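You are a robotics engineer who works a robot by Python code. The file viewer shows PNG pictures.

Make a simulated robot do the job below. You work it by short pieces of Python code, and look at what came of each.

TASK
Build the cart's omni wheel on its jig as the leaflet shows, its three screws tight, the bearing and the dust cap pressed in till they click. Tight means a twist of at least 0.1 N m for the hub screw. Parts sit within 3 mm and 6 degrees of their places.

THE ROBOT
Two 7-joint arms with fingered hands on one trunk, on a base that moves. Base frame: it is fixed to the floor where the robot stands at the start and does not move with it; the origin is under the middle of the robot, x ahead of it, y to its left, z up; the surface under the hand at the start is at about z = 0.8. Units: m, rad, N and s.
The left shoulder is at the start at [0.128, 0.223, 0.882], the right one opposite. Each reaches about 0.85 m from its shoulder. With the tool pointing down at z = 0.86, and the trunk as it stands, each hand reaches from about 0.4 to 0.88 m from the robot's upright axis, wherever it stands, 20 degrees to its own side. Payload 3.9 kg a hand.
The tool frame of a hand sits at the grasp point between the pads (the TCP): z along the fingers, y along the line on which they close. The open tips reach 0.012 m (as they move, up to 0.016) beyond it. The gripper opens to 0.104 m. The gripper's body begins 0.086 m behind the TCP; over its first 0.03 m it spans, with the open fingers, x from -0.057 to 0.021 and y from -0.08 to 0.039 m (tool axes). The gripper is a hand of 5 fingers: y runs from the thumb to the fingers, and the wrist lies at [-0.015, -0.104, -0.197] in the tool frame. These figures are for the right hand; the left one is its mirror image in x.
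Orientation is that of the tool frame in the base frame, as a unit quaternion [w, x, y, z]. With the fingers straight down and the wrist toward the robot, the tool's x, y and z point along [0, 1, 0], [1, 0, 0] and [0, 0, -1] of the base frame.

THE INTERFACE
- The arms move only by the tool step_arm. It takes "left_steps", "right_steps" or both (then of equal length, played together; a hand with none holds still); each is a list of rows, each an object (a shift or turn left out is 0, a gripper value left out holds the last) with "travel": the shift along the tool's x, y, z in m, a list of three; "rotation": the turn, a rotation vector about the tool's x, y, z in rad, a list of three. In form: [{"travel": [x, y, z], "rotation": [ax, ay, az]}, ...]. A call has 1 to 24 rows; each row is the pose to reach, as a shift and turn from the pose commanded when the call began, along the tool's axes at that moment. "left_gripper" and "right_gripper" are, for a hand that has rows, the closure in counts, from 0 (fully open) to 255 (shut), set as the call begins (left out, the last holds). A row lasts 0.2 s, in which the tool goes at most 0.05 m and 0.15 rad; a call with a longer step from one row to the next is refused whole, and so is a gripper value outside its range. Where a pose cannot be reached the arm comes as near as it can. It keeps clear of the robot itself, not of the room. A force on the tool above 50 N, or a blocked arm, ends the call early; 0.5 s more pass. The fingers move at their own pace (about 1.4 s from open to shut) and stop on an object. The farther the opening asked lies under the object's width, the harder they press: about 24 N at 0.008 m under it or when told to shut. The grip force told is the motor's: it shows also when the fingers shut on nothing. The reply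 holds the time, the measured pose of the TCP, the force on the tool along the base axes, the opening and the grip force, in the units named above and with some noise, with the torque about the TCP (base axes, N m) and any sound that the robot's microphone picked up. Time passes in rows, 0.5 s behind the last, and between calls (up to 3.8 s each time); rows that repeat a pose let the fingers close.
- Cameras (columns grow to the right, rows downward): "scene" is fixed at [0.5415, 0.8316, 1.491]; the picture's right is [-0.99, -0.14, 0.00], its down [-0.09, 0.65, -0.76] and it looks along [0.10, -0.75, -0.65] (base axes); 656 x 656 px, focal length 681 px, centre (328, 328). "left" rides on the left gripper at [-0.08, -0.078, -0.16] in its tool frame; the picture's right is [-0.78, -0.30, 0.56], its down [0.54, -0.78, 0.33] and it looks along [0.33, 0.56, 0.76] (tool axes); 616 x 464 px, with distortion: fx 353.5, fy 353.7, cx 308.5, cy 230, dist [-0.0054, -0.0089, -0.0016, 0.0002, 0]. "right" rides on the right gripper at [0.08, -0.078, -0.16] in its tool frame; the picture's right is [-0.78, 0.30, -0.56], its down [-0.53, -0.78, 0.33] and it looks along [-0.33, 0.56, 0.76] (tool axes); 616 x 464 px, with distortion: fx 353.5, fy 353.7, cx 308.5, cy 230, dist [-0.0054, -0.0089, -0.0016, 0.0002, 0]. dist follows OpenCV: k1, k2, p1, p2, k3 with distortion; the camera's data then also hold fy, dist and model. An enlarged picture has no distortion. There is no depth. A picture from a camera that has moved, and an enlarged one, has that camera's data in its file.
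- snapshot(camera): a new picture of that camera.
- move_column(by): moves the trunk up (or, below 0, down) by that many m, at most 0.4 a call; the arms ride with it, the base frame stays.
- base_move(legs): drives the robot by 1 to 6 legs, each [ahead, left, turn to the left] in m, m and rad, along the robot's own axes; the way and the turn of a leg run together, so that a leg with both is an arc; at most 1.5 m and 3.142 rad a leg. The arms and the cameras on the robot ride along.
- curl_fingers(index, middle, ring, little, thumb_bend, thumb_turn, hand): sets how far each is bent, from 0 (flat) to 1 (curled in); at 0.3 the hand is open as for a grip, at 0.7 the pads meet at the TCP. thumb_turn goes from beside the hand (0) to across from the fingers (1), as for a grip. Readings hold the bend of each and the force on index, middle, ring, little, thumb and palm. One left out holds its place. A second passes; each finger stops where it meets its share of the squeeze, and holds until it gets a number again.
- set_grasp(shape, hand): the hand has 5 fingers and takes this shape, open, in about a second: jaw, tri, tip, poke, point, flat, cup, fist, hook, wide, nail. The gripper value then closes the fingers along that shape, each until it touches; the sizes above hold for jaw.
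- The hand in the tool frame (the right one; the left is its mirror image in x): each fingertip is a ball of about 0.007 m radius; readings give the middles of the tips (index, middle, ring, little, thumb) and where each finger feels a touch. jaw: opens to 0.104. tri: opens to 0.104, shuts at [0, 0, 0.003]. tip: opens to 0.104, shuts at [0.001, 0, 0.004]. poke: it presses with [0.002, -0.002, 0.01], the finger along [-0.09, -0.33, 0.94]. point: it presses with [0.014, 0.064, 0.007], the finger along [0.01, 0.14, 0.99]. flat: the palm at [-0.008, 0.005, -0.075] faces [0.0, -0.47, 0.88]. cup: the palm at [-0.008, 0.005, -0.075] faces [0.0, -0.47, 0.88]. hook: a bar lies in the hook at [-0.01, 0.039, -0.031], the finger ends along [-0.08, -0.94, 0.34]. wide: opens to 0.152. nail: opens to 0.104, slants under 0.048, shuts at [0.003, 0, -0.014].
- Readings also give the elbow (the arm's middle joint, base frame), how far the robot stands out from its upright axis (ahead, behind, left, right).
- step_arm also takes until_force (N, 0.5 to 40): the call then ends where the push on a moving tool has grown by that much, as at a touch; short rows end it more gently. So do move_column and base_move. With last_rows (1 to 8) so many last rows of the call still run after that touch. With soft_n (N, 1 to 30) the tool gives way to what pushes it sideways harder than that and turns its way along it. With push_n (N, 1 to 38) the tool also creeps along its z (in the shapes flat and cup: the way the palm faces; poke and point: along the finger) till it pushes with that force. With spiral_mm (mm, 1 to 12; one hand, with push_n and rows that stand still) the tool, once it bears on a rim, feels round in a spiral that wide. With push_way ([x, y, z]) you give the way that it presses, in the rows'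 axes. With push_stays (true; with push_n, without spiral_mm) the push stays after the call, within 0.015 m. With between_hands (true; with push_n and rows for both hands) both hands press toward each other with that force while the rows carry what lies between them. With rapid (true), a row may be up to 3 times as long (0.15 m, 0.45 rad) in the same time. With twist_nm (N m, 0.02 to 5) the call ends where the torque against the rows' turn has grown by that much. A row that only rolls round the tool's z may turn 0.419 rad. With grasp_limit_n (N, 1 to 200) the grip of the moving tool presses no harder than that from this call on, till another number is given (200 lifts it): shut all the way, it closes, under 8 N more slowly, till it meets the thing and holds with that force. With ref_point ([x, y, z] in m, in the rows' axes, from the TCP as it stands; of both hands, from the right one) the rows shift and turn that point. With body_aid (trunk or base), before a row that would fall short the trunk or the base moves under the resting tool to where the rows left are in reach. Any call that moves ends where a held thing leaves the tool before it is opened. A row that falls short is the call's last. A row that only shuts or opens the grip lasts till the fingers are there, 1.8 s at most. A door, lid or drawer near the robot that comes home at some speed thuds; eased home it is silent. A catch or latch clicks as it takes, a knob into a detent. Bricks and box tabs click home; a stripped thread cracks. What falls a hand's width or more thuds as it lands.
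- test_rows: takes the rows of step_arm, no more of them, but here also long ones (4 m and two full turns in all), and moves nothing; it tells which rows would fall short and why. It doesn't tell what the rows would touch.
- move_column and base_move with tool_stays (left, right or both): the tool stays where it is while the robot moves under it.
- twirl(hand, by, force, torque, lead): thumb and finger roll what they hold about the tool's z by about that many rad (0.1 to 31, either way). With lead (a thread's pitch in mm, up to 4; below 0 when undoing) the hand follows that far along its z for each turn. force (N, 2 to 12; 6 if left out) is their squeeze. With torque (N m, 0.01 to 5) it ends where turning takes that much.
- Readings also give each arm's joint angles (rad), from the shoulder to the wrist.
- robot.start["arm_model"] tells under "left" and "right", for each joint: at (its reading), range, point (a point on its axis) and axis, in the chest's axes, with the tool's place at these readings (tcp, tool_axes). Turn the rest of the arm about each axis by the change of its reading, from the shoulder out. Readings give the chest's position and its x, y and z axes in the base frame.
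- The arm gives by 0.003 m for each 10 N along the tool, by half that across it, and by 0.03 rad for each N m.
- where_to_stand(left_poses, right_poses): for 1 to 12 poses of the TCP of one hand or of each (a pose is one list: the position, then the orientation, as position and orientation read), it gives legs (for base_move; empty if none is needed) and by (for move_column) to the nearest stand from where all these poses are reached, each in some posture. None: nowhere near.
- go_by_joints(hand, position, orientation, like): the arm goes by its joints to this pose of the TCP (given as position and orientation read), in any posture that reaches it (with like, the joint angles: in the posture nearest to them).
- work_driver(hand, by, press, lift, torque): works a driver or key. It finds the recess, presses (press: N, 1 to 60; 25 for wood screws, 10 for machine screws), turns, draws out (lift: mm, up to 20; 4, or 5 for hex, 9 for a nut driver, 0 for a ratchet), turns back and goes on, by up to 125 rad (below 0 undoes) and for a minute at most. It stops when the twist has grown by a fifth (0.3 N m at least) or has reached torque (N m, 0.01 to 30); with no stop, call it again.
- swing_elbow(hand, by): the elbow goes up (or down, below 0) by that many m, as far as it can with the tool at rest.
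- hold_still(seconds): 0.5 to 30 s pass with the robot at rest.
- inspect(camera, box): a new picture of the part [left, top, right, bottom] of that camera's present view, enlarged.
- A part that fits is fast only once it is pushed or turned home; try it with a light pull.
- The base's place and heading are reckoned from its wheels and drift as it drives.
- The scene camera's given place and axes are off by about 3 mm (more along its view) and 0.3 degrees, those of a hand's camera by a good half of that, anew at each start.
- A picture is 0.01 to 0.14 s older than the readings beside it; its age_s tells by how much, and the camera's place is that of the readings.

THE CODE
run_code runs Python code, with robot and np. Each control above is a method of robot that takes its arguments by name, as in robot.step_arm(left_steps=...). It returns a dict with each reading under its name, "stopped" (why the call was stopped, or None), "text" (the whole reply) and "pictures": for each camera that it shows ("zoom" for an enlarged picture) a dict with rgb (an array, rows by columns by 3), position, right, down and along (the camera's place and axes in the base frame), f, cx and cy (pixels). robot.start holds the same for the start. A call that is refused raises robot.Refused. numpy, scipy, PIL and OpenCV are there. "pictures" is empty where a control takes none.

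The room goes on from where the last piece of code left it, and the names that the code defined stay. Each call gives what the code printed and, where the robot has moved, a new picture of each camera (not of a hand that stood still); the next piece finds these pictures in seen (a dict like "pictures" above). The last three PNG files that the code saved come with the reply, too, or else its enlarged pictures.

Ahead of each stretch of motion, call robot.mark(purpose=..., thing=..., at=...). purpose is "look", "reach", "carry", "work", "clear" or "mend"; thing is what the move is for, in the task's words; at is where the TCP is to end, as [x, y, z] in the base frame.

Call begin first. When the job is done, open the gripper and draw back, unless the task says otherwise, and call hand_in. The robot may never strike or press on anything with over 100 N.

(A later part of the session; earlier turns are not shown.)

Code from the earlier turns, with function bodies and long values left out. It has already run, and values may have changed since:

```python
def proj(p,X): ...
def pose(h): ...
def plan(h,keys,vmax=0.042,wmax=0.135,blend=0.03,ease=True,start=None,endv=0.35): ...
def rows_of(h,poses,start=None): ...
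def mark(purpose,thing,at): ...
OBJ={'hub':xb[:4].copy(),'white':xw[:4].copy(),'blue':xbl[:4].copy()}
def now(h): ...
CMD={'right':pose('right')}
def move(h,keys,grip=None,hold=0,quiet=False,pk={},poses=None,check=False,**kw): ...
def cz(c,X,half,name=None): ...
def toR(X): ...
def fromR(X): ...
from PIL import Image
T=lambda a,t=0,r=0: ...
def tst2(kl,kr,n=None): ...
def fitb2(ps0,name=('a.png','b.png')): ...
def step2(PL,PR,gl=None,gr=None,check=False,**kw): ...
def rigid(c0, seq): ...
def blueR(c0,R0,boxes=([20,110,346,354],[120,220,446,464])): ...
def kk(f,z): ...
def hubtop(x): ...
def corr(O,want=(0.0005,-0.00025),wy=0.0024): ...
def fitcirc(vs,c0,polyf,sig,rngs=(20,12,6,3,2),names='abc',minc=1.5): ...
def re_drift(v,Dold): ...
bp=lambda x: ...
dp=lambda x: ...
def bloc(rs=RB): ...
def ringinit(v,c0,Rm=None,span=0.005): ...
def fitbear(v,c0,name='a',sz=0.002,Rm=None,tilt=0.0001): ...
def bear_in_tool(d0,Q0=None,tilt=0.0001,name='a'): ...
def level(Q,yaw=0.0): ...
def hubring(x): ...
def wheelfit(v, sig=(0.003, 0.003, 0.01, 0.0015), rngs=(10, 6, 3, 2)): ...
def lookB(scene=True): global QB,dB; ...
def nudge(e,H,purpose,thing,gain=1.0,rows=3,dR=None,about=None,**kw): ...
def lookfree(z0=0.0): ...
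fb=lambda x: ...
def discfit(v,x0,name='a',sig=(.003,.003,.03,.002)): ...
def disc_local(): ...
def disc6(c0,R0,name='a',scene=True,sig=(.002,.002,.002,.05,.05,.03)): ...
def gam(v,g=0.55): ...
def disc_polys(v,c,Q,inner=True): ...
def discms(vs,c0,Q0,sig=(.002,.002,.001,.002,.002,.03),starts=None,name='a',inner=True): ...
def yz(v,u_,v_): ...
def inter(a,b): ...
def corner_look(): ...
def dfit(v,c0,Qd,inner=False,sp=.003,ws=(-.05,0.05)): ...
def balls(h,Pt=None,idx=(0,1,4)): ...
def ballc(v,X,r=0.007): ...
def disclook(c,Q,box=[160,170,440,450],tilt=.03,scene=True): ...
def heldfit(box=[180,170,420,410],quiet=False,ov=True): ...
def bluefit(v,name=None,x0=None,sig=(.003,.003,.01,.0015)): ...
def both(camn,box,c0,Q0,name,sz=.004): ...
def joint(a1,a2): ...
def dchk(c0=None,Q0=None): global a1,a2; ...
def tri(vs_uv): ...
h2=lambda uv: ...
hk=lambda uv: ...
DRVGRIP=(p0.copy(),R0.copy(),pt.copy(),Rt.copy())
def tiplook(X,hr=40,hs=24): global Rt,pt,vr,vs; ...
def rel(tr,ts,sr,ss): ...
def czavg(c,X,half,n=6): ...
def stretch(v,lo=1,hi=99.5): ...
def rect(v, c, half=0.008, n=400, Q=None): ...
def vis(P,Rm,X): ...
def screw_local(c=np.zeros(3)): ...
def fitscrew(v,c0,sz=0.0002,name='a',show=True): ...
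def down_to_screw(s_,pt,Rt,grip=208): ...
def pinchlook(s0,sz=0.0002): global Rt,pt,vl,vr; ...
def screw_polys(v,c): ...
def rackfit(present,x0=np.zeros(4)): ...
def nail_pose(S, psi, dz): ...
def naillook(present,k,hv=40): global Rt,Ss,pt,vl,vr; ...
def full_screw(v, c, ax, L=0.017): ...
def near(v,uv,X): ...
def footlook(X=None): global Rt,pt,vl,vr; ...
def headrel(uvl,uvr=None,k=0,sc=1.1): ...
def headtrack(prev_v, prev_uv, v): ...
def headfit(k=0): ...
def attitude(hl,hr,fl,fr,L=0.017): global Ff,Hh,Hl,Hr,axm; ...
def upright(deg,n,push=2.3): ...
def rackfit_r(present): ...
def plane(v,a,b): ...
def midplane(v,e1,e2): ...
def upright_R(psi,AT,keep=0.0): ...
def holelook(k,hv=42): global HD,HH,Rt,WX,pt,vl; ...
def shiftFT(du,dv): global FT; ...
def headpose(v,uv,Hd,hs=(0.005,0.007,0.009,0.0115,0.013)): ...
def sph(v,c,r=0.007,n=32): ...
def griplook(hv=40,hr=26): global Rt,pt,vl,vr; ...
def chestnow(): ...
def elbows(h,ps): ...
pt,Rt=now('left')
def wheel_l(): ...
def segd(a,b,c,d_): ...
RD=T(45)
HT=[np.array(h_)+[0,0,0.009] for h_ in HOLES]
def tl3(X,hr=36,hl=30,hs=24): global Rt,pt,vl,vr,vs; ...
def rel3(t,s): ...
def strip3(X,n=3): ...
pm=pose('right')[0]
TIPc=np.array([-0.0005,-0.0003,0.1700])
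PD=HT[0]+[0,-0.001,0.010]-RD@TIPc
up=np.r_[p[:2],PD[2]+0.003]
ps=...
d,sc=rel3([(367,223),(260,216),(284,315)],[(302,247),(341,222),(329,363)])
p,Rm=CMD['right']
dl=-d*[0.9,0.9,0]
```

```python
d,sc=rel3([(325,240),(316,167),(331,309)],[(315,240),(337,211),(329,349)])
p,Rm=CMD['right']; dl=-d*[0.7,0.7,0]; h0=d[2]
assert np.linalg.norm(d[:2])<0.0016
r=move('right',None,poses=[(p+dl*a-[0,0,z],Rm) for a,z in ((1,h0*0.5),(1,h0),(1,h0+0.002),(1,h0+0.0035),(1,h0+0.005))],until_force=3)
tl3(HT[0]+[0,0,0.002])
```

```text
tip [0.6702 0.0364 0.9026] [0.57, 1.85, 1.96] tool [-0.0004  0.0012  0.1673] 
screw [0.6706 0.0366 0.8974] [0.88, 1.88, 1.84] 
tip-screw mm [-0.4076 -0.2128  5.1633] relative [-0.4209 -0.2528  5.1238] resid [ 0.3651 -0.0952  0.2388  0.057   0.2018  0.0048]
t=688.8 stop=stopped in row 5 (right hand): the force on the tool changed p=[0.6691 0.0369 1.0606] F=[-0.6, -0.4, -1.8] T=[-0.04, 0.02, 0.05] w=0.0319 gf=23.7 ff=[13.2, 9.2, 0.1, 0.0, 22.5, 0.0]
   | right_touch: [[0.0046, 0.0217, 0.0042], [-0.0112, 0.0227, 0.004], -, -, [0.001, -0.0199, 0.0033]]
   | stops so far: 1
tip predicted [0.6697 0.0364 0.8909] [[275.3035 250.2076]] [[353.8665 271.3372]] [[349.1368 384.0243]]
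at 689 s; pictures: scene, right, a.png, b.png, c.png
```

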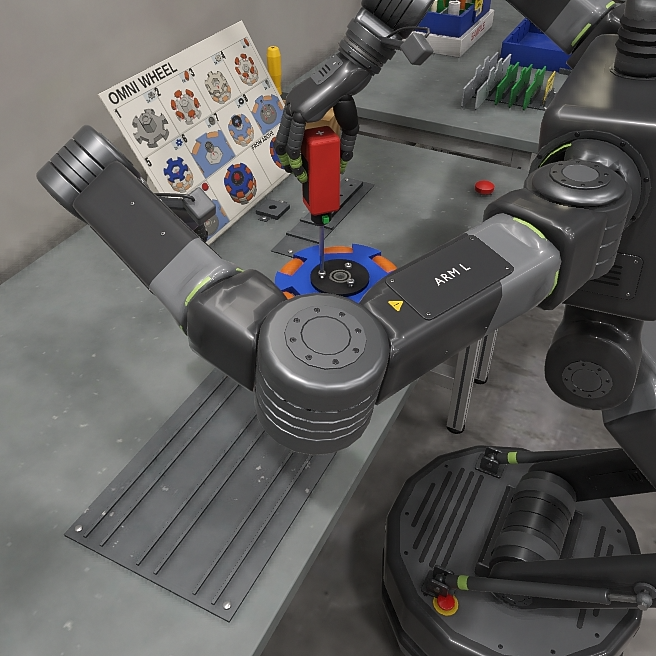

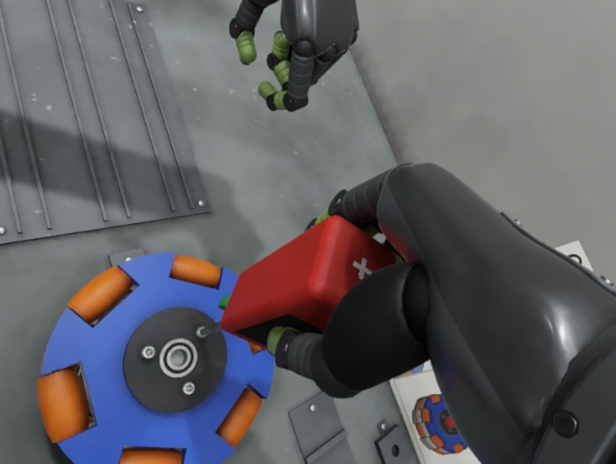

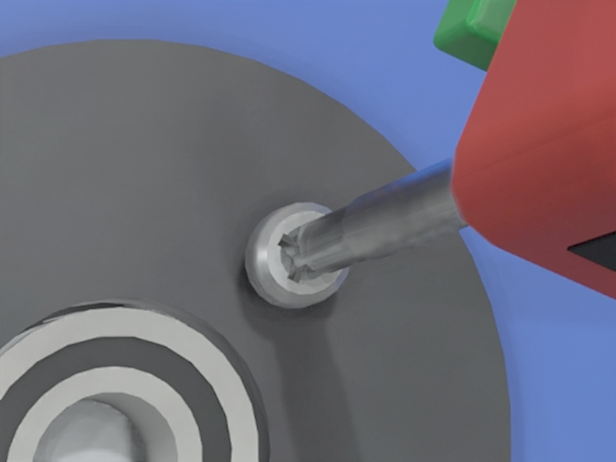

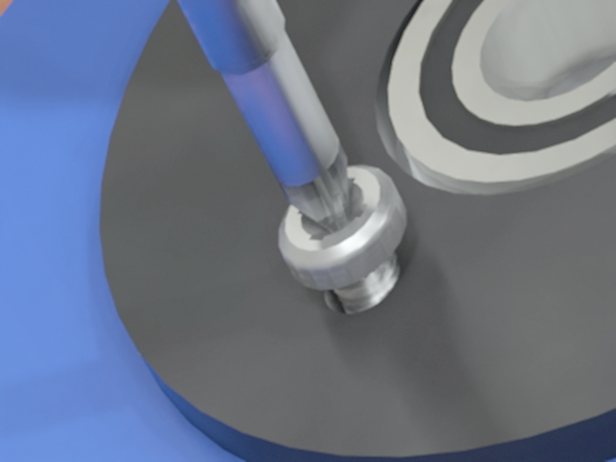

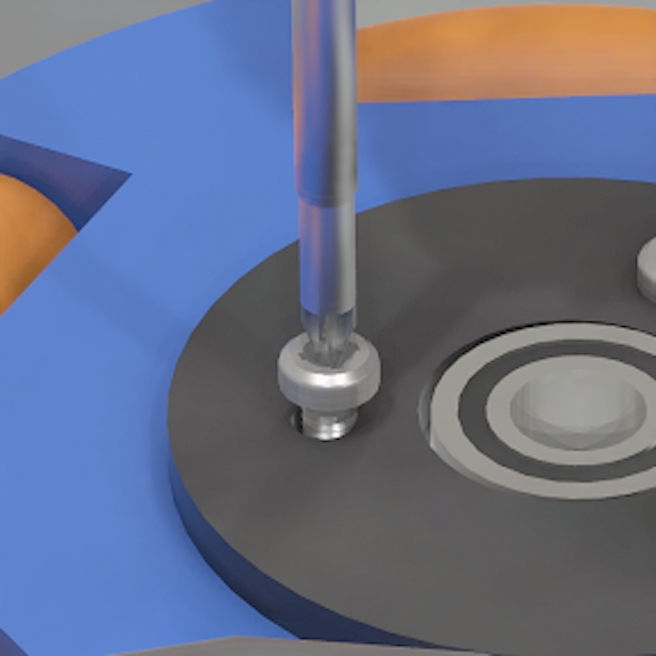

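```python
def drive(n0=24):
    p,Rm=CMD['right']; z0=pose('right')[0][2]
    for i in range(7):
        r=move('right',None,poses=[CMD['right']]*(n0 if i==0 else 6),push_n=10)
        tz=r['right_torque'][2]; print('   sunk',round((z0-pose('right')[0][2])*1e3,1),'twist',tz)
        if tz>=0.16 or r['stopped']: break
    return r
r=drive()
v=cz('left',HT[0]+[0,0,-0.003],24); Image.fromarray(gam(v)['rgb']).save('a.png')
if r['right_torque'][2]>=0.16:
    p,Rm=CMD['right']
    TIPc=np.array([-0.0004,0.0012,0.1675])
    PD=HT[1]+[0,-0.001,0.012]-RD@TIPc+[0,0,0.003]
    mark('carry','power driver to the third screw',PD-[0,0,0.015])
    up=np.r_[p[:2],PD[2]+0.003]
    ps=[(p+[0,0,0.005],Rm),(p+[0,0,0.013],Rm)]+plan('right',[(up,RD),(PD+[0,0,0.003],RD),(PD,RD)],start=(p+[0,0,0.013],Rm),vmax=0.02,blend=0.006)
    r=move('right',None,poses=ps,check=True)
    tl3(HT[1]+[0,0,0.004])
```

```text
t=693.7 stop= p=[0.669  0.0377 1.0578] F=[0.1, 0.5, 6.7] T=[-0.06, 0.05, 0.03] w=0.0326 gf=23.7 ff=[13.1, 8.7, 0.1, 0.1, 22.0, 0.0]
   | right_mean force: [-0.3, -0.09, 5.82]
   | right_touch: [[0.0054, 0.0224, 0.0044], [-0.011, 0.0222, 0.0049], -, -, [0.0002, -0.0196, 0.0035]]
   | stops so far: 1
   sunk 2.8 twist 0.03
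t=695.5 stop= p=[0.6703 0.0374 1.0567] F=[0.7, -0.4, 5.5] T=[-0.05, 0.11, 0.01] w=0.0328 gf=23.6 ff=[13.2, 8.6, 0.0, 0.1, 22.0, 0.0]
   | right_mean force: [0.1, -0.22, 6.09]
   | right_touch: [[0.0052, 0.0218, 0.0038], [-0.0111, 0.0213, 0.0056], -, -, [0.0005, -0.0202, 0.003]]
   | stops so far: 1
   sunk 3.9 twist 0.01
t=697.4 stop= p=[0.6692 0.0367 1.055 ] F=[0.2, 0.7, 0.7] T=[-0.02, 0.07, -0.01] w=0.0323 gf=23.8 ff=[13.4, 8.7, 0.0, 0.0, 22.0, 0.0]
   | right_mean force: [-0.38, 0.45, 5.98]
   | right_touch: [[0.0056, 0.02, 0.004], [-0.011, 0.0244, 0.005], -, -, [-0.0072, -0.0211, 0.0022]]
   | stops so far: 1
   sunk 5.6 twist -0.01
t=699.1 stop= p=[0.6702 0.0368 1.0541] F=[-0.3, 0.6, 5.6] T=[0.03, 0.0, 0.18] w=0.0315 gf=23.9 ff=[13.8, 10.2, 0.1, 0.0, 23.8, 0.1]
   | right_mean force: [0.01, 0.27, 6.73]
   | right_touch: [[0.005, 0.0197, 0.0045], [-0.011, 0.024, 0.0043], -, -, [-0.0062, -0.021, 0.0022]]
   | stops so far: 1
   sunk 6.5 twist 0.18
t=701.8 stop= p=[0.6254 0.0493 1.074 ] F=[0.2, 0.8, -3.8] T=[-0.01, -0.02, -0.02] w=0.0312 gf=24.0 ff=[13.2, 9.6, 0.0, 0.0, 22.8, 0.0]
   | right_touch: [[0.0064, 0.0208, 0.0041], [-0.0125, 0.0237, 0.0049], -, -, [-0.0017, -0.0212, 0.0018]]
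   | stops so far: 1
tip predicted [0.6253 0.0509 0.9018] [[300.6035 241.8076]] [[320.2368 199.2839]] [[347.0253 322.0812]]
at 702 s; pictures: scene, right, a.png, b.png, c.png
```

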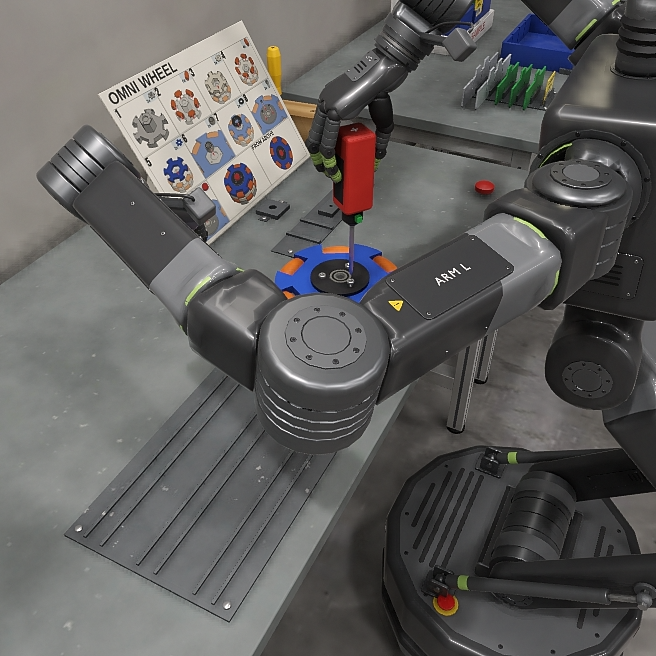

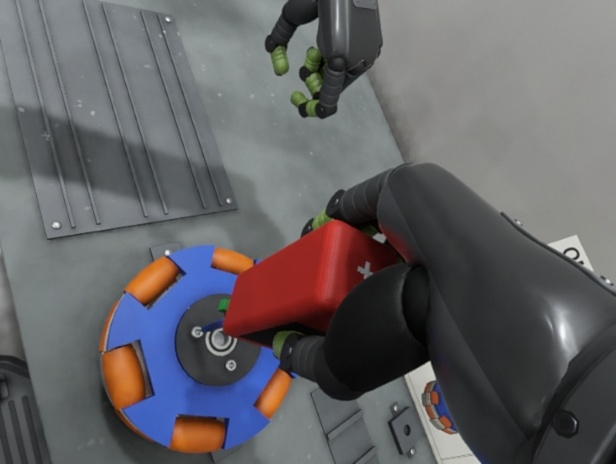

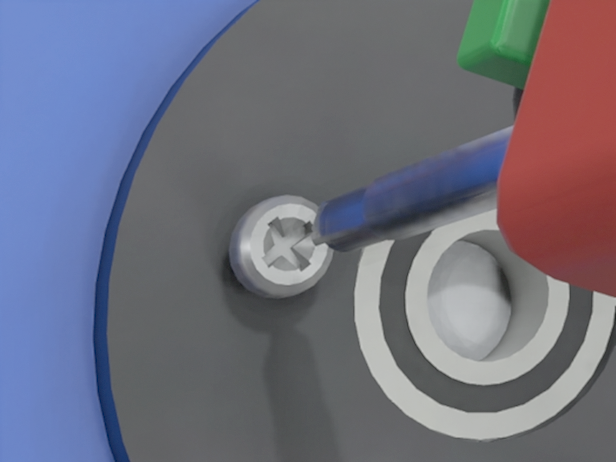

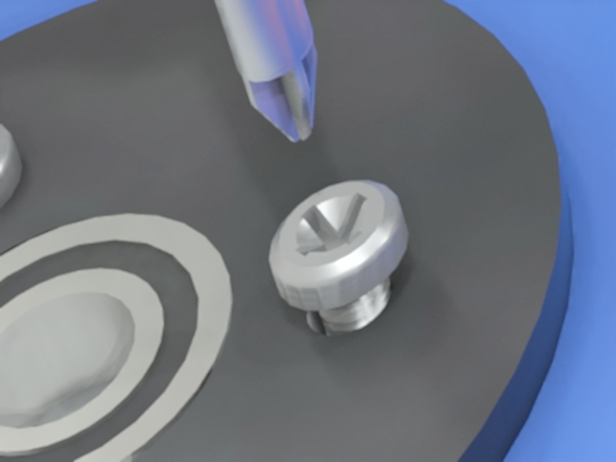

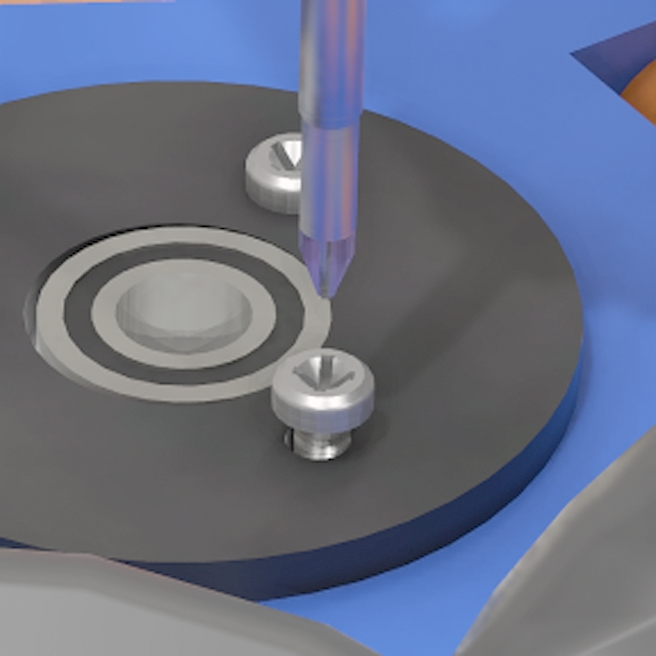

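```python
d,sc=rel3([(308,236),(302,139),(326,297)],[(288,244),(332,222),(323,372)])
CMD['right']=(pose('right')[0],CMD['right'][1]); p,Rm=CMD['right']; dl=-d*[0.7,0.7,0]; h0=d[2]
assert np.linalg.norm(d[:2])<0.0016
mark('work','third screw',p+dl-[0,0,h0+0.008])
r=move('right',None,poses=[(p+dl*a-[0,0,z],Rm) for a,z in ((1,h0*0.4),(1,h0*0.8),(1,h0+0.0005),(1,h0+0.0025),(1,h0+0.004),(1,h0+0.0055))],until_force=3)
tl3(HT[1]+[0,0,0.002])
```

```text
tip [0.6257 0.0515 0.9068] [1.0, 1.73, 2.15] tool [0.0009 0.0018 0.1659] 
screw [0.626  0.0514 0.8972] [0.56, 1.85, 2.22] 
tip-screw mm [-0.2159  0.0654  9.5959] relative [-0.2285 -0.0166  9.5701] resid [ 0.6371 -0.023   0.42   -0.0917  0.1064  0.2084]
t=703.8 stop=stopped in row 6 (right hand): the force on the tool changed p=[0.6259 0.0504 1.0601] F=[0.4, -0.1, -2.4] T=[0.03, -0.02, 0.0] w=0.0313 gf=23.8 ff=[13.2, 9.8, 0.0, 0.1, 23.0, 0.0]
   | right_touch: [[0.0065, 0.0201, 0.0043], [-0.012, 0.0233, 0.0055], -, -, [-0.004, -0.0202, 0.0018]]
   | stops so far: 1
tip predicted [0.6266 0.0507 0.8897] [[283.2964 246.2441]] [[341.8351 296.3668]] [[332.8535 397.6602]]
at 704 s; pictures: scene, right, a.png, b.png, c.png
```

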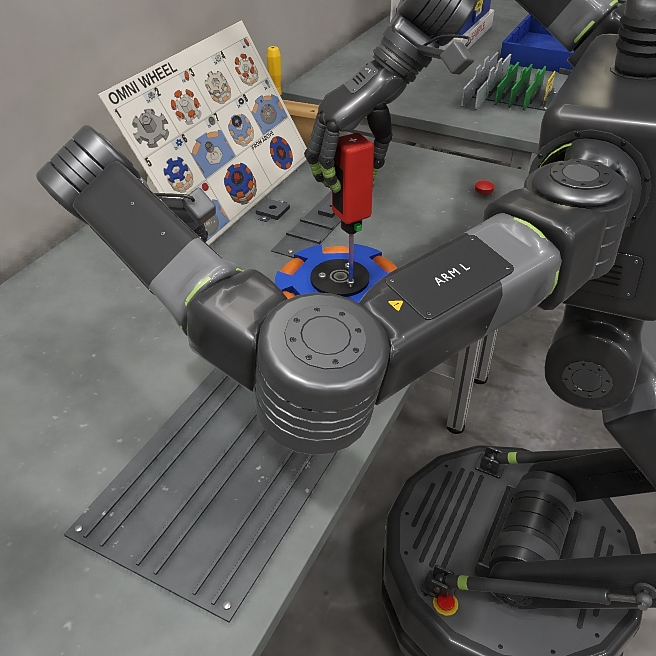

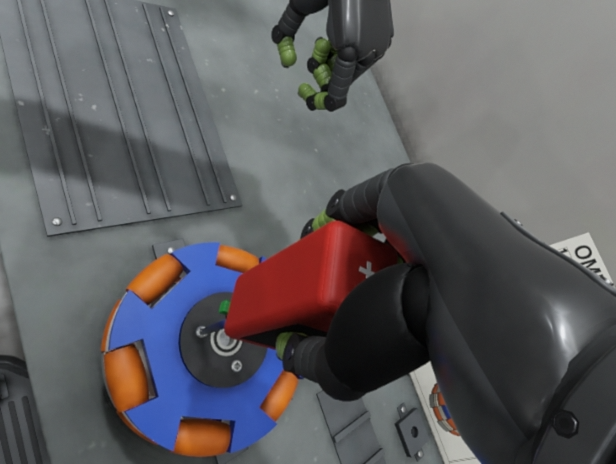

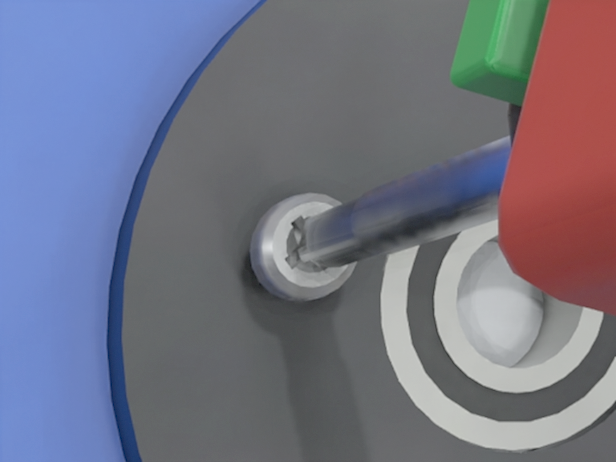

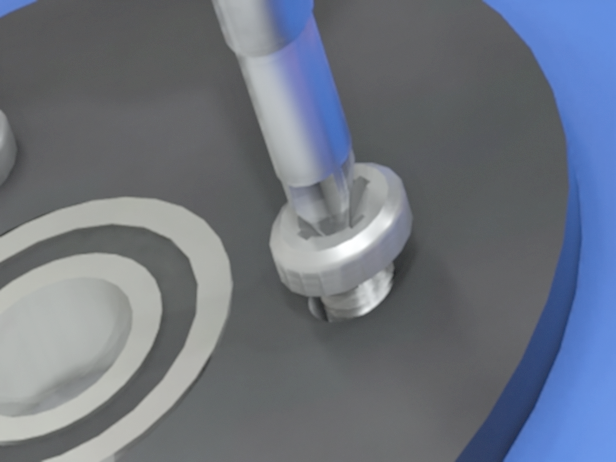

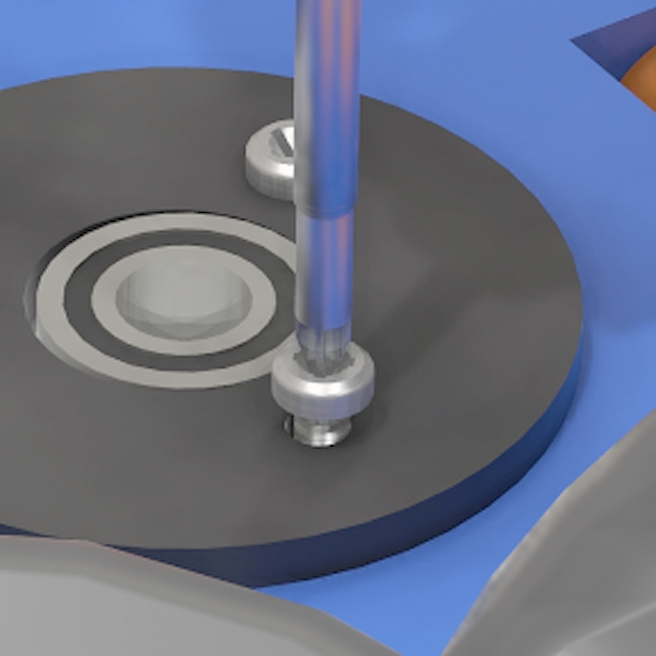

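```python
r=drive()
if r['right_torque'][2]>=0.16:
    p,Rm=CMD['right']
    mark('carry','power driver back to its block',DRVGRIP[0] if isinstance(DRVGRIP,(tuple,list)) else [0.7907,-0.5895,0.975])
    r=move('right',None,poses=[(p+[0,0,z],Rm) for z in (0.005,0.014,0.026,0.034)])
HUB=np.r_[OBJ['hub'][:2],0.888]
v=czavg('left',HUB,55,3); Image.fromarray(gam(v)['rgb']).save('a.png')
v=czavg('scene',HUB,32,3); Image.fromarray(gam(v)['rgb']).save('b.png')
print(DRVGRIP)
```

```text
t=708.8 stop= p=[0.6254 0.0522 1.0561] F=[-0.1, -0.4, 5.6] T=[-0.02, 0.02, 0.05] w=0.0319 gf=23.9 ff=[13.3, 9.1, 0.0, 0.0, 22.9, 0.0]
   | right_mean force: [-0.28, -0.15, 5.94]
   | right_touch: [[0.0063, 0.0197, 0.0043], [-0.0107, 0.0247, 0.0048], -, -, [-0.0039, -0.0198, 0.0022]]
   | stops so far: 1
   sunk 4.0 twist 0.05
t=710.5 stop= p=[0.625  0.0516 1.054 ] F=[-0.1, 0.3, 6.5] T=[-0.02, 0.0, 0.17] w=0.0322 gf=24.3 ff=[12.7, 11.1, 0.0, 0.0, 23.7, 0.1]
   | right_mean force: [-0.17, -0.1, 5.8]
   | right_touch: [[0.0057, 0.0201, 0.0041], [-0.0122, 0.0242, 0.0054], -, -, [-0.0051, -0.0212, 0.0023]]
   | stops so far: 1
   sunk 6.1 twist 0.17
t=712.1 stop= p=[0.6254 0.0492 1.084 ] F=[0.5, -0.6, -3.1] T=[0.0, -0.02, -0.01] w=0.0305 gf=23.7 ff=[13.4, 8.1, 0.0, 0.0, 21.5, 0.0]
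   | right_touch: [[0.0058, 0.02, 0.0047], [-0.0122, 0.0221, 0.0057], -, -, [-0.0014, -0.0212, 0.002]]
   | stops so far: 1
(array([ 0.7921, -0.5907,  0.975 ]), array([[ 0.1995,  0.9799,  0.    ],
       [ 0.9799, -0.1995,  0.    ],
       [ 0.    ,  0.    , -1.    ]]), array([ 0.7904, -0.5891,  0.975 ]), array([[ 0.2025,  0.9793, -0.0005],
       [ 0.9793, -0.2025, -0.0044],
       [-0.0044,  0.0004, -1.    ]]))
at 712 s; pictures: scene, right, a.png, b.png
```

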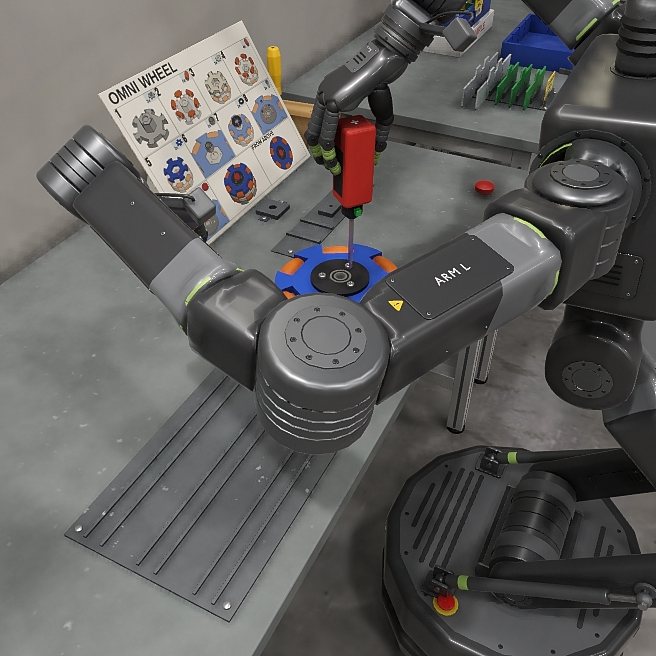

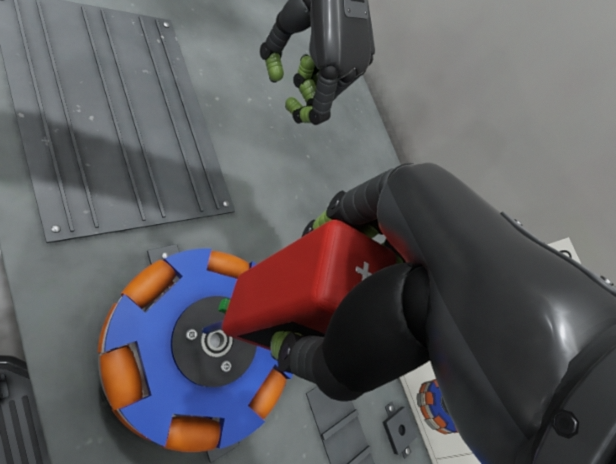

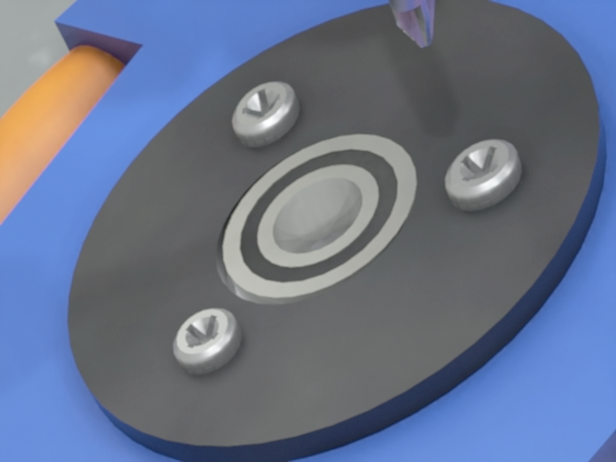

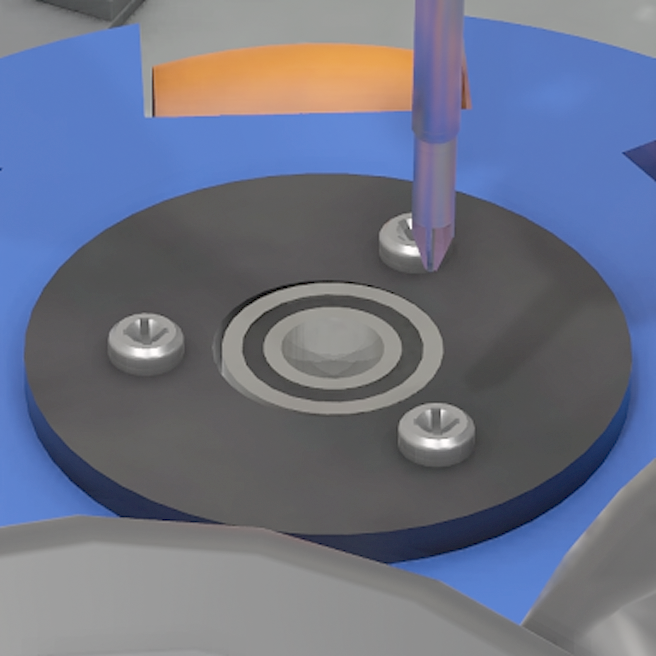

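```python
CMD['right']=(pose('right')[0],CMD['right'][1])
TIP=np.array([0.0009,0.0018,0.166]); RB=T(7); BH=np.array([0.7938,-0.591,0.8695]); print(toR(BH))
PB=BH+[0,0,0.012]-RB@TIP
keys=[(fromR([0.40,-0.02,1.10]),T(38)),(fromR([0.52,-0.33,1.085]),T(16)),(fromR([0.62,-0.415,1.07]),RB),(PB+[0,0,0.01],RB),(PB,RB)]
ps=plan('right',keys,start=CMD['right'],vmax=0.042,blend=0.03); print(len(ps)); print(np.array([toR(P_+R_@TIP) for P_,R_ in ps]).round(3)); print(elbows('right',ps)[0][-3:])
print(robot.test_rows(right_steps=rows_of('right',ps,CMD['right']))['text'][:200])
```

```text
[ 0.6848 -0.4165  0.8695]
19
[[ 0.333  0.119  0.92 ]
 [ 0.351  0.083  0.924]
 [ 0.369  0.047  0.927]
 [ 0.387  0.011  0.931]
 [ 0.403 -0.026  0.933]
 [ 0.419 -0.064  0.932]
 [ 0.433 -0.101  0.93 ]
 [ 0.448 -0.139  0.928]
 [ 0.463 -0.177  0.926]
 [ 0.477 -0.215  0.924]
 [ 0.492 -0.253  0.923]
 [ 0.507 -0.291  0.921]
 [ 0.525 -0.326  0.918]
 [ 0.552 -0.355  0.914]
 [ 0.583 -0.381  0.91 ]
 [ 0.614 -0.404  0.905]
 [ 0.651 -0.415  0.898]
 [ 0.678 -0.416  0.89 ]
 [ 0.685 -0.416  0.882]]
[[ 0.256 -0.457  1.181  0.   ]
 [ 0.281 -0.431  1.18   0.   ]
 [ 0.287 -0.426  1.176  0.   ]]
every row is in reach
right fingertips at the last pose, as now bent (base frame): [[0.812, -0.591, 1.041], [0.811, -0.608, 1.04], [0.799, -0.622, 1.045], [0.798, -0.638, 1.057], [0.761, -0.589, 1.042
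at 712 s; pictures: scene
```

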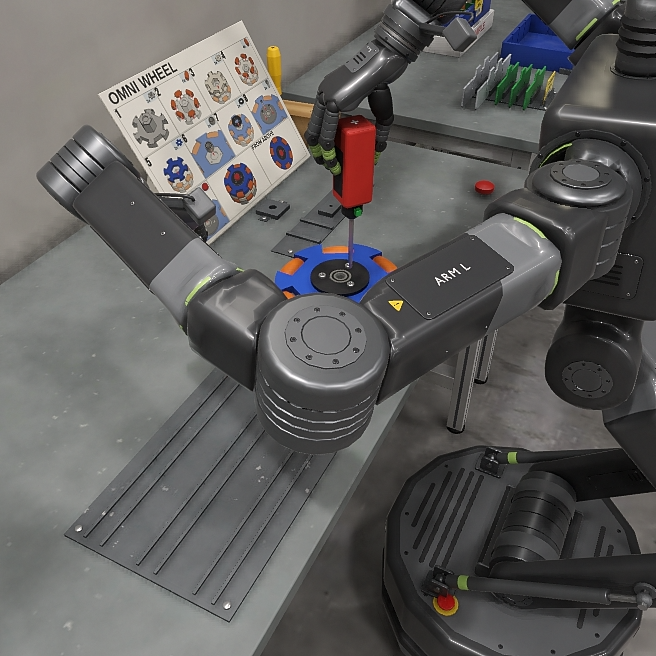

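```python
mark('carry','power driver back to its block',[0.7907,-0.5895,0.97])
r=move('right',None,poses=ps,check=True)
pt,Rt=now('right'); X=BH+[0,0,0.005]
vr=czavg('right',X,36,2); vs=czavg('scene',X,20,3)
Image.fromarray(gam(vr)['rgb']).save('a.png'); Image.fromarray(gam(vs)['rgb']).save('c.png')
tw=pt+Rt@TIP; print(tw,proj(vr,tw),proj(vs,tw),proj(vr,BH),proj(vs,BH))
```

```text
t=717.0 stop= p=[ 0.7887 -0.5894  1.0463] F=[0.2, 0.1, -2.6] T=[0.03, -0.01, -0.03] w=0.0305 gf=23.6 ff=[12.9, 8.2, 0.0, 0.0, 21.2, 0.0]
   | right_touch: [[0.0063, 0.0198, 0.0041], [-0.0119, 0.0238, 0.0054], -, -, [-0.0028, -0.0212, 0.001]]
   | stops so far: 1
[ 0.789  -0.5877  0.8807] [[290.1888 263.6359]] [[369.8201 300.1595]] [[298.2892 238.9981]] [[341.001  367.3823]]
at 717 s; pictures: scene, right, a.png, c.png
```

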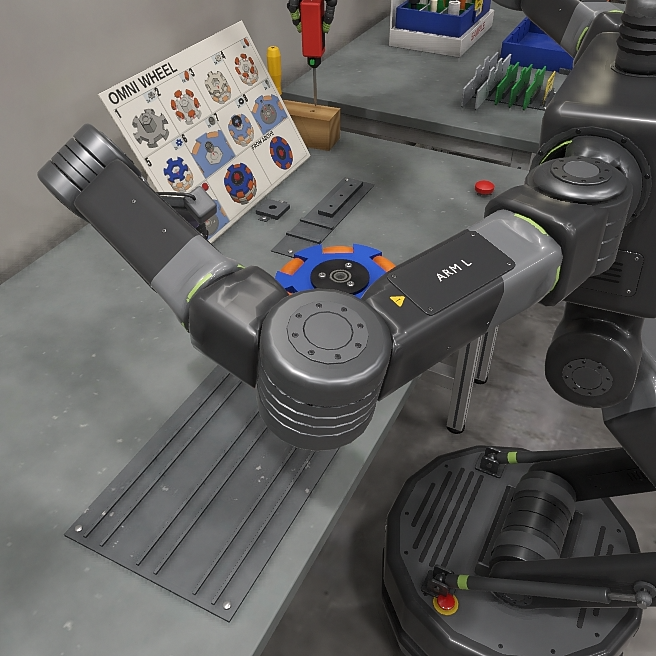

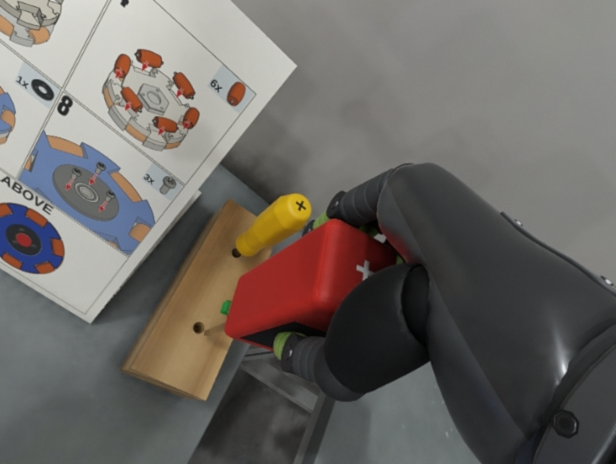

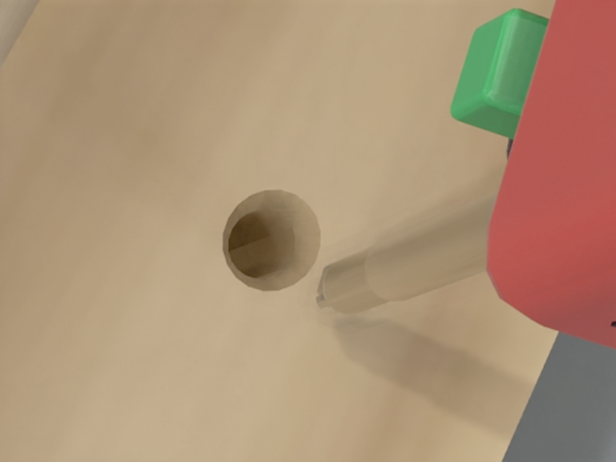

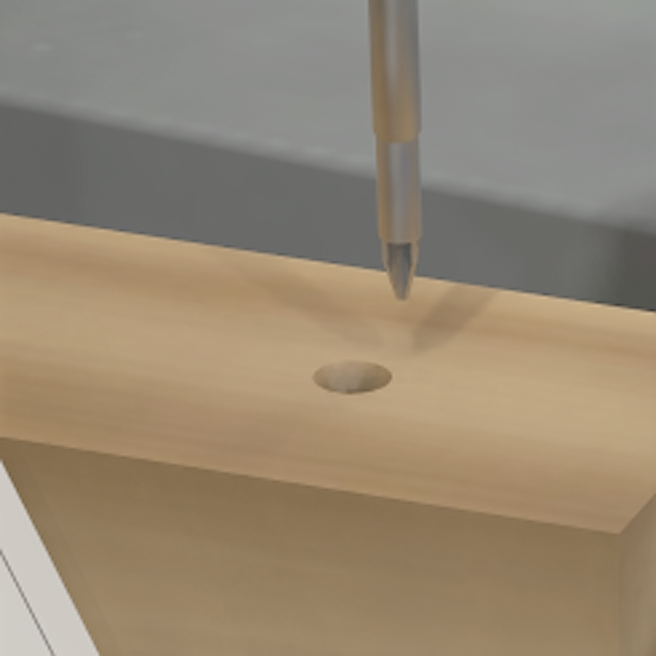

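```python
d,sc=rel3([(319,298),None,(402,300)],[(271,240),None,(352,377)])
tp=sc+d
for v,ut,u2 in((vs,(402,300),(395,2)),(vr,(319,298),(495,238))):
    t_=near(v,ut,tp); print(proj(v,t_+[0,0,0.04]),u2,(proj(v,t_+[0,0,0.04])[0]-ut)/np.linalg.norm(proj(v,t_+[0,0,0.04])[0]-ut),(np.array(u2)-ut)/np.linalg.norm(np.array(u2)-ut))
print(CMD['right'][0],pose('right')[0],pt)
```

```text
tip [ 0.786  -0.5923  0.8791] [0.61, 0.61] tool [-0.0042 -0.0002  0.1676] 
screw [ 0.7924 -0.5881  0.8695] [0.6, 0.6] 
tip-screw mm [-6.4169 -4.169   9.5723] relative [-6.5006 -4.2796  9.5324] resid [ 0.0095 -0.0726  0.0716  0.0101]
[[397.7318  12.2811]] (395, 2) [-0.0148 -0.9999] [-0.0235 -0.9997]
[[451.666  255.7557]] (495, 238) [ 0.9529 -0.3034] [ 0.9465 -0.3227]
[ 0.7919 -0.5915  1.0475] [ 0.7887 -0.5894  1.0463] [ 0.7881 -0.5885  1.0467]
at 717 s; pictures: none, as the robot has not moved
```

```python
p,Rm=CMD['right']; dl=-d*[0.9,0.9,0]
r=move('right',None,poses=[(p+dl*a-[0,0,z],Rm) for a,z in ((0.55,0.001),(1,0.004),(1,0.007))],until_force=3)
pt,Rt=now('right'); X=sc
vr=czavg('right',X,30,2); vs=czavg('scene',X,16,3)
Image.fromarray(gam(vr)['rgb']).save('a.png'); Image.fromarray(gam(vs)['rgb']).save('c.png')
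```

```text
t=718.1 stop= p=[ 0.793  -0.5878  1.0374] F=[-0.1, -0.1, -2.6] T=[0.01, -0.04, 0.02] w=0.0305 gf=24.2 ff=[13.0, 8.2, 0.1, 0.0, 21.3, 0.1]
   | right_touch: [[0.0055, 0.0198, 0.0039], [-0.0123, 0.0225, 0.0057], -, -, [-0.0027, -0.0209, 0.0017]]
   | stops so far: 1
at 718 s; pictures: scene, right, a.png, c.png
```

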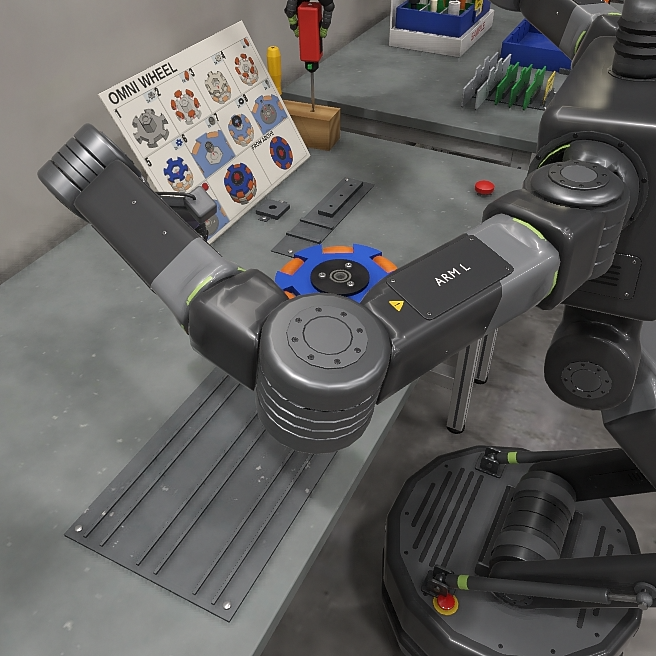

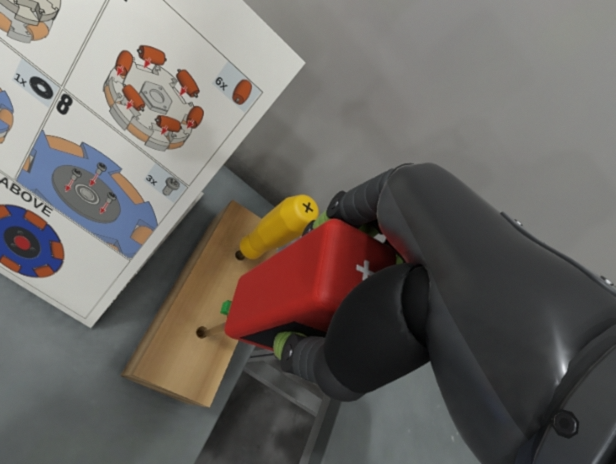

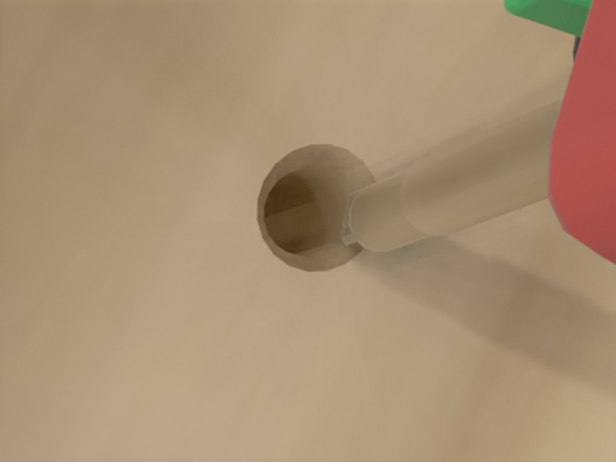

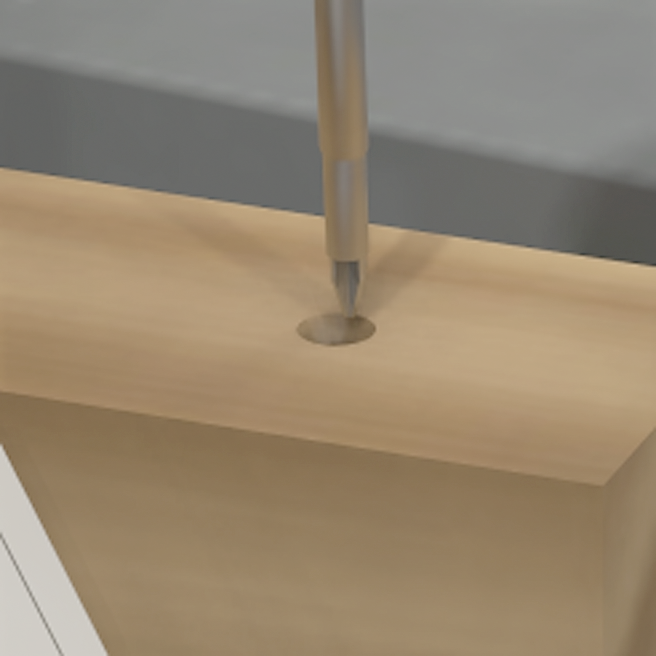

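```python
d,sc2=rel3([(347,238),None,(350,317)],[(319,207),None,(336,329)])
p,Rm=CMD['right']; dl=-d*[0.9,0.9,0]; back=np.array([-0.0028,-0.0028,0])
rows=[(1,0,0.0),(1,0,0.004),(1,0.1,0.010)]+[(1,min(1,z/0.06),z) for z in (0.02,0.03,0.04,0.05,0.057,0.062,0.066,0.069,0.072,0.075)]
r=move('right',None,poses=[(p+dl*a+back*b-[0,0,z],Rm) for a,b,z in rows],until_force=3.5)
vs=czavg('scene',sc+[0,0,0.03],50,2); Image.fromarray(gam(vs)['rgb']).save('c.png')
```

```text
tip [ 0.7914 -0.5907  0.8703] [1.18, 1.18] tool [-0.0051 -0.0011  0.168 ] 
screw [ 0.7932 -0.5877  0.8698] [1.5, 1.5] 
tip-screw mm [-1.7668 -3.0179  0.4919] relative [-1.7817 -2.9457  0.5339] resid [ 0.0368 -0.3157  0.3129  0.0391]
t=722.0 stop=stopped in row 13 (right hand): the force on the tool change p=[ 0.7916 -0.5882  0.9742] F=[-0.1, 0.7, -1.2] T=[0.06, -0.08, -0.02] w=0.0305 gf=24.0 ff=[13.3, 8.6, 0.1, 0.0, 21.4, 0.0]
   | right_touch: [[0.0056, 0.0201, 0.0045], [-0.012, 0.023, 0.0049], -, -, [-0.0024, -0.0206, 0.0017]]
   | stops so far: 1
at 722 s; pictures: scene, right, c.png
```

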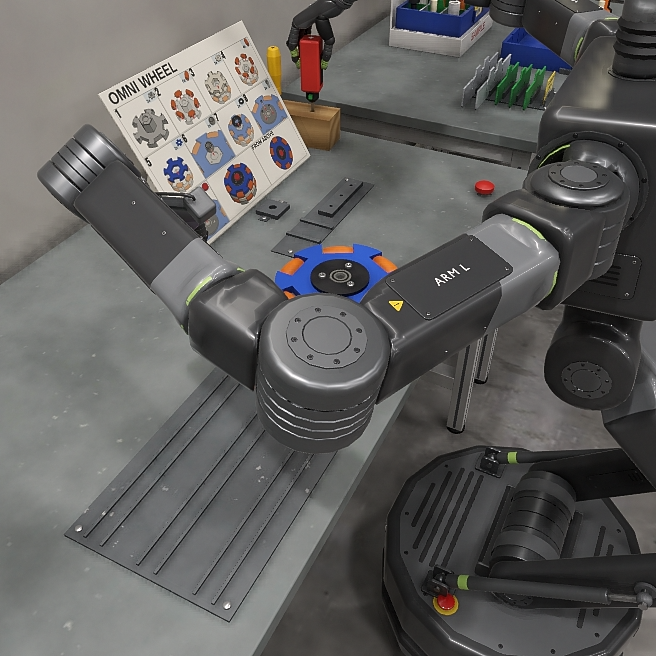

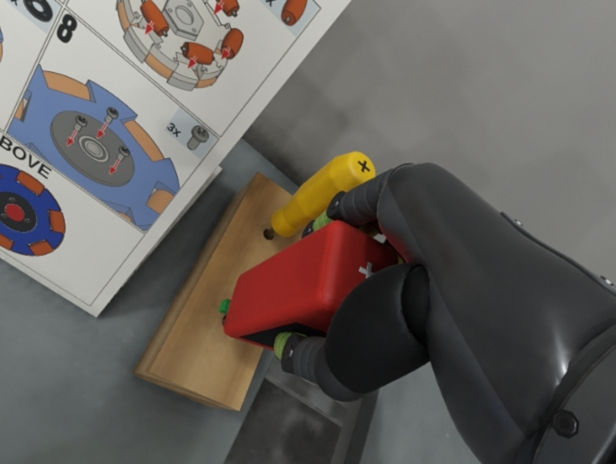

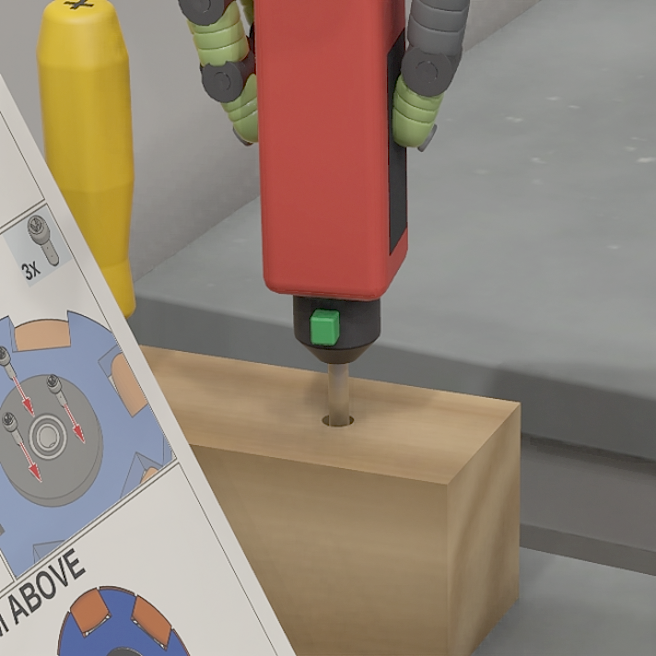

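```python
CMD['right']=(pose('right')[0],CMD['right'][1]); p,Rm=CMD['right']
mark('clear','power driver',p+[0,0,0.085])
r=move('right',None,poses=[(p+[0,0,z],Rm) for z in (0,0,0.004,0.025,0.055,0.078,0.088)],grip=110)
CAP=fromR([0.265,-0.36,0.815])
vs=czavg('scene',CAP,22,4); Image.fromarray(gam(vs)['rgb']).save('a.png')
v=czavg('scene',sc+[0,0,0.06],70,2); Image.fromarray(gam(v)['rgb']).save('c.png')
print({k:v for k,v in OBJ.items() if 'cap' in k or 'red' in k}, CAP)
```

```text
t=725.4 stop= p=[ 0.7916 -0.5903  1.0597] F=[-0.5, -1.3, -0.2] T=[-0.01, 0.01, -0.01] w=0.0576 gf=0.0 ff=[0.0, 0.0, 0.1, 0.0, 0.0, 0.1]
   | stops so far: 1
{} [ 0.4136 -0.4042  0.815 ]
at 725 s; pictures: scene, right, a.png, c.png
```

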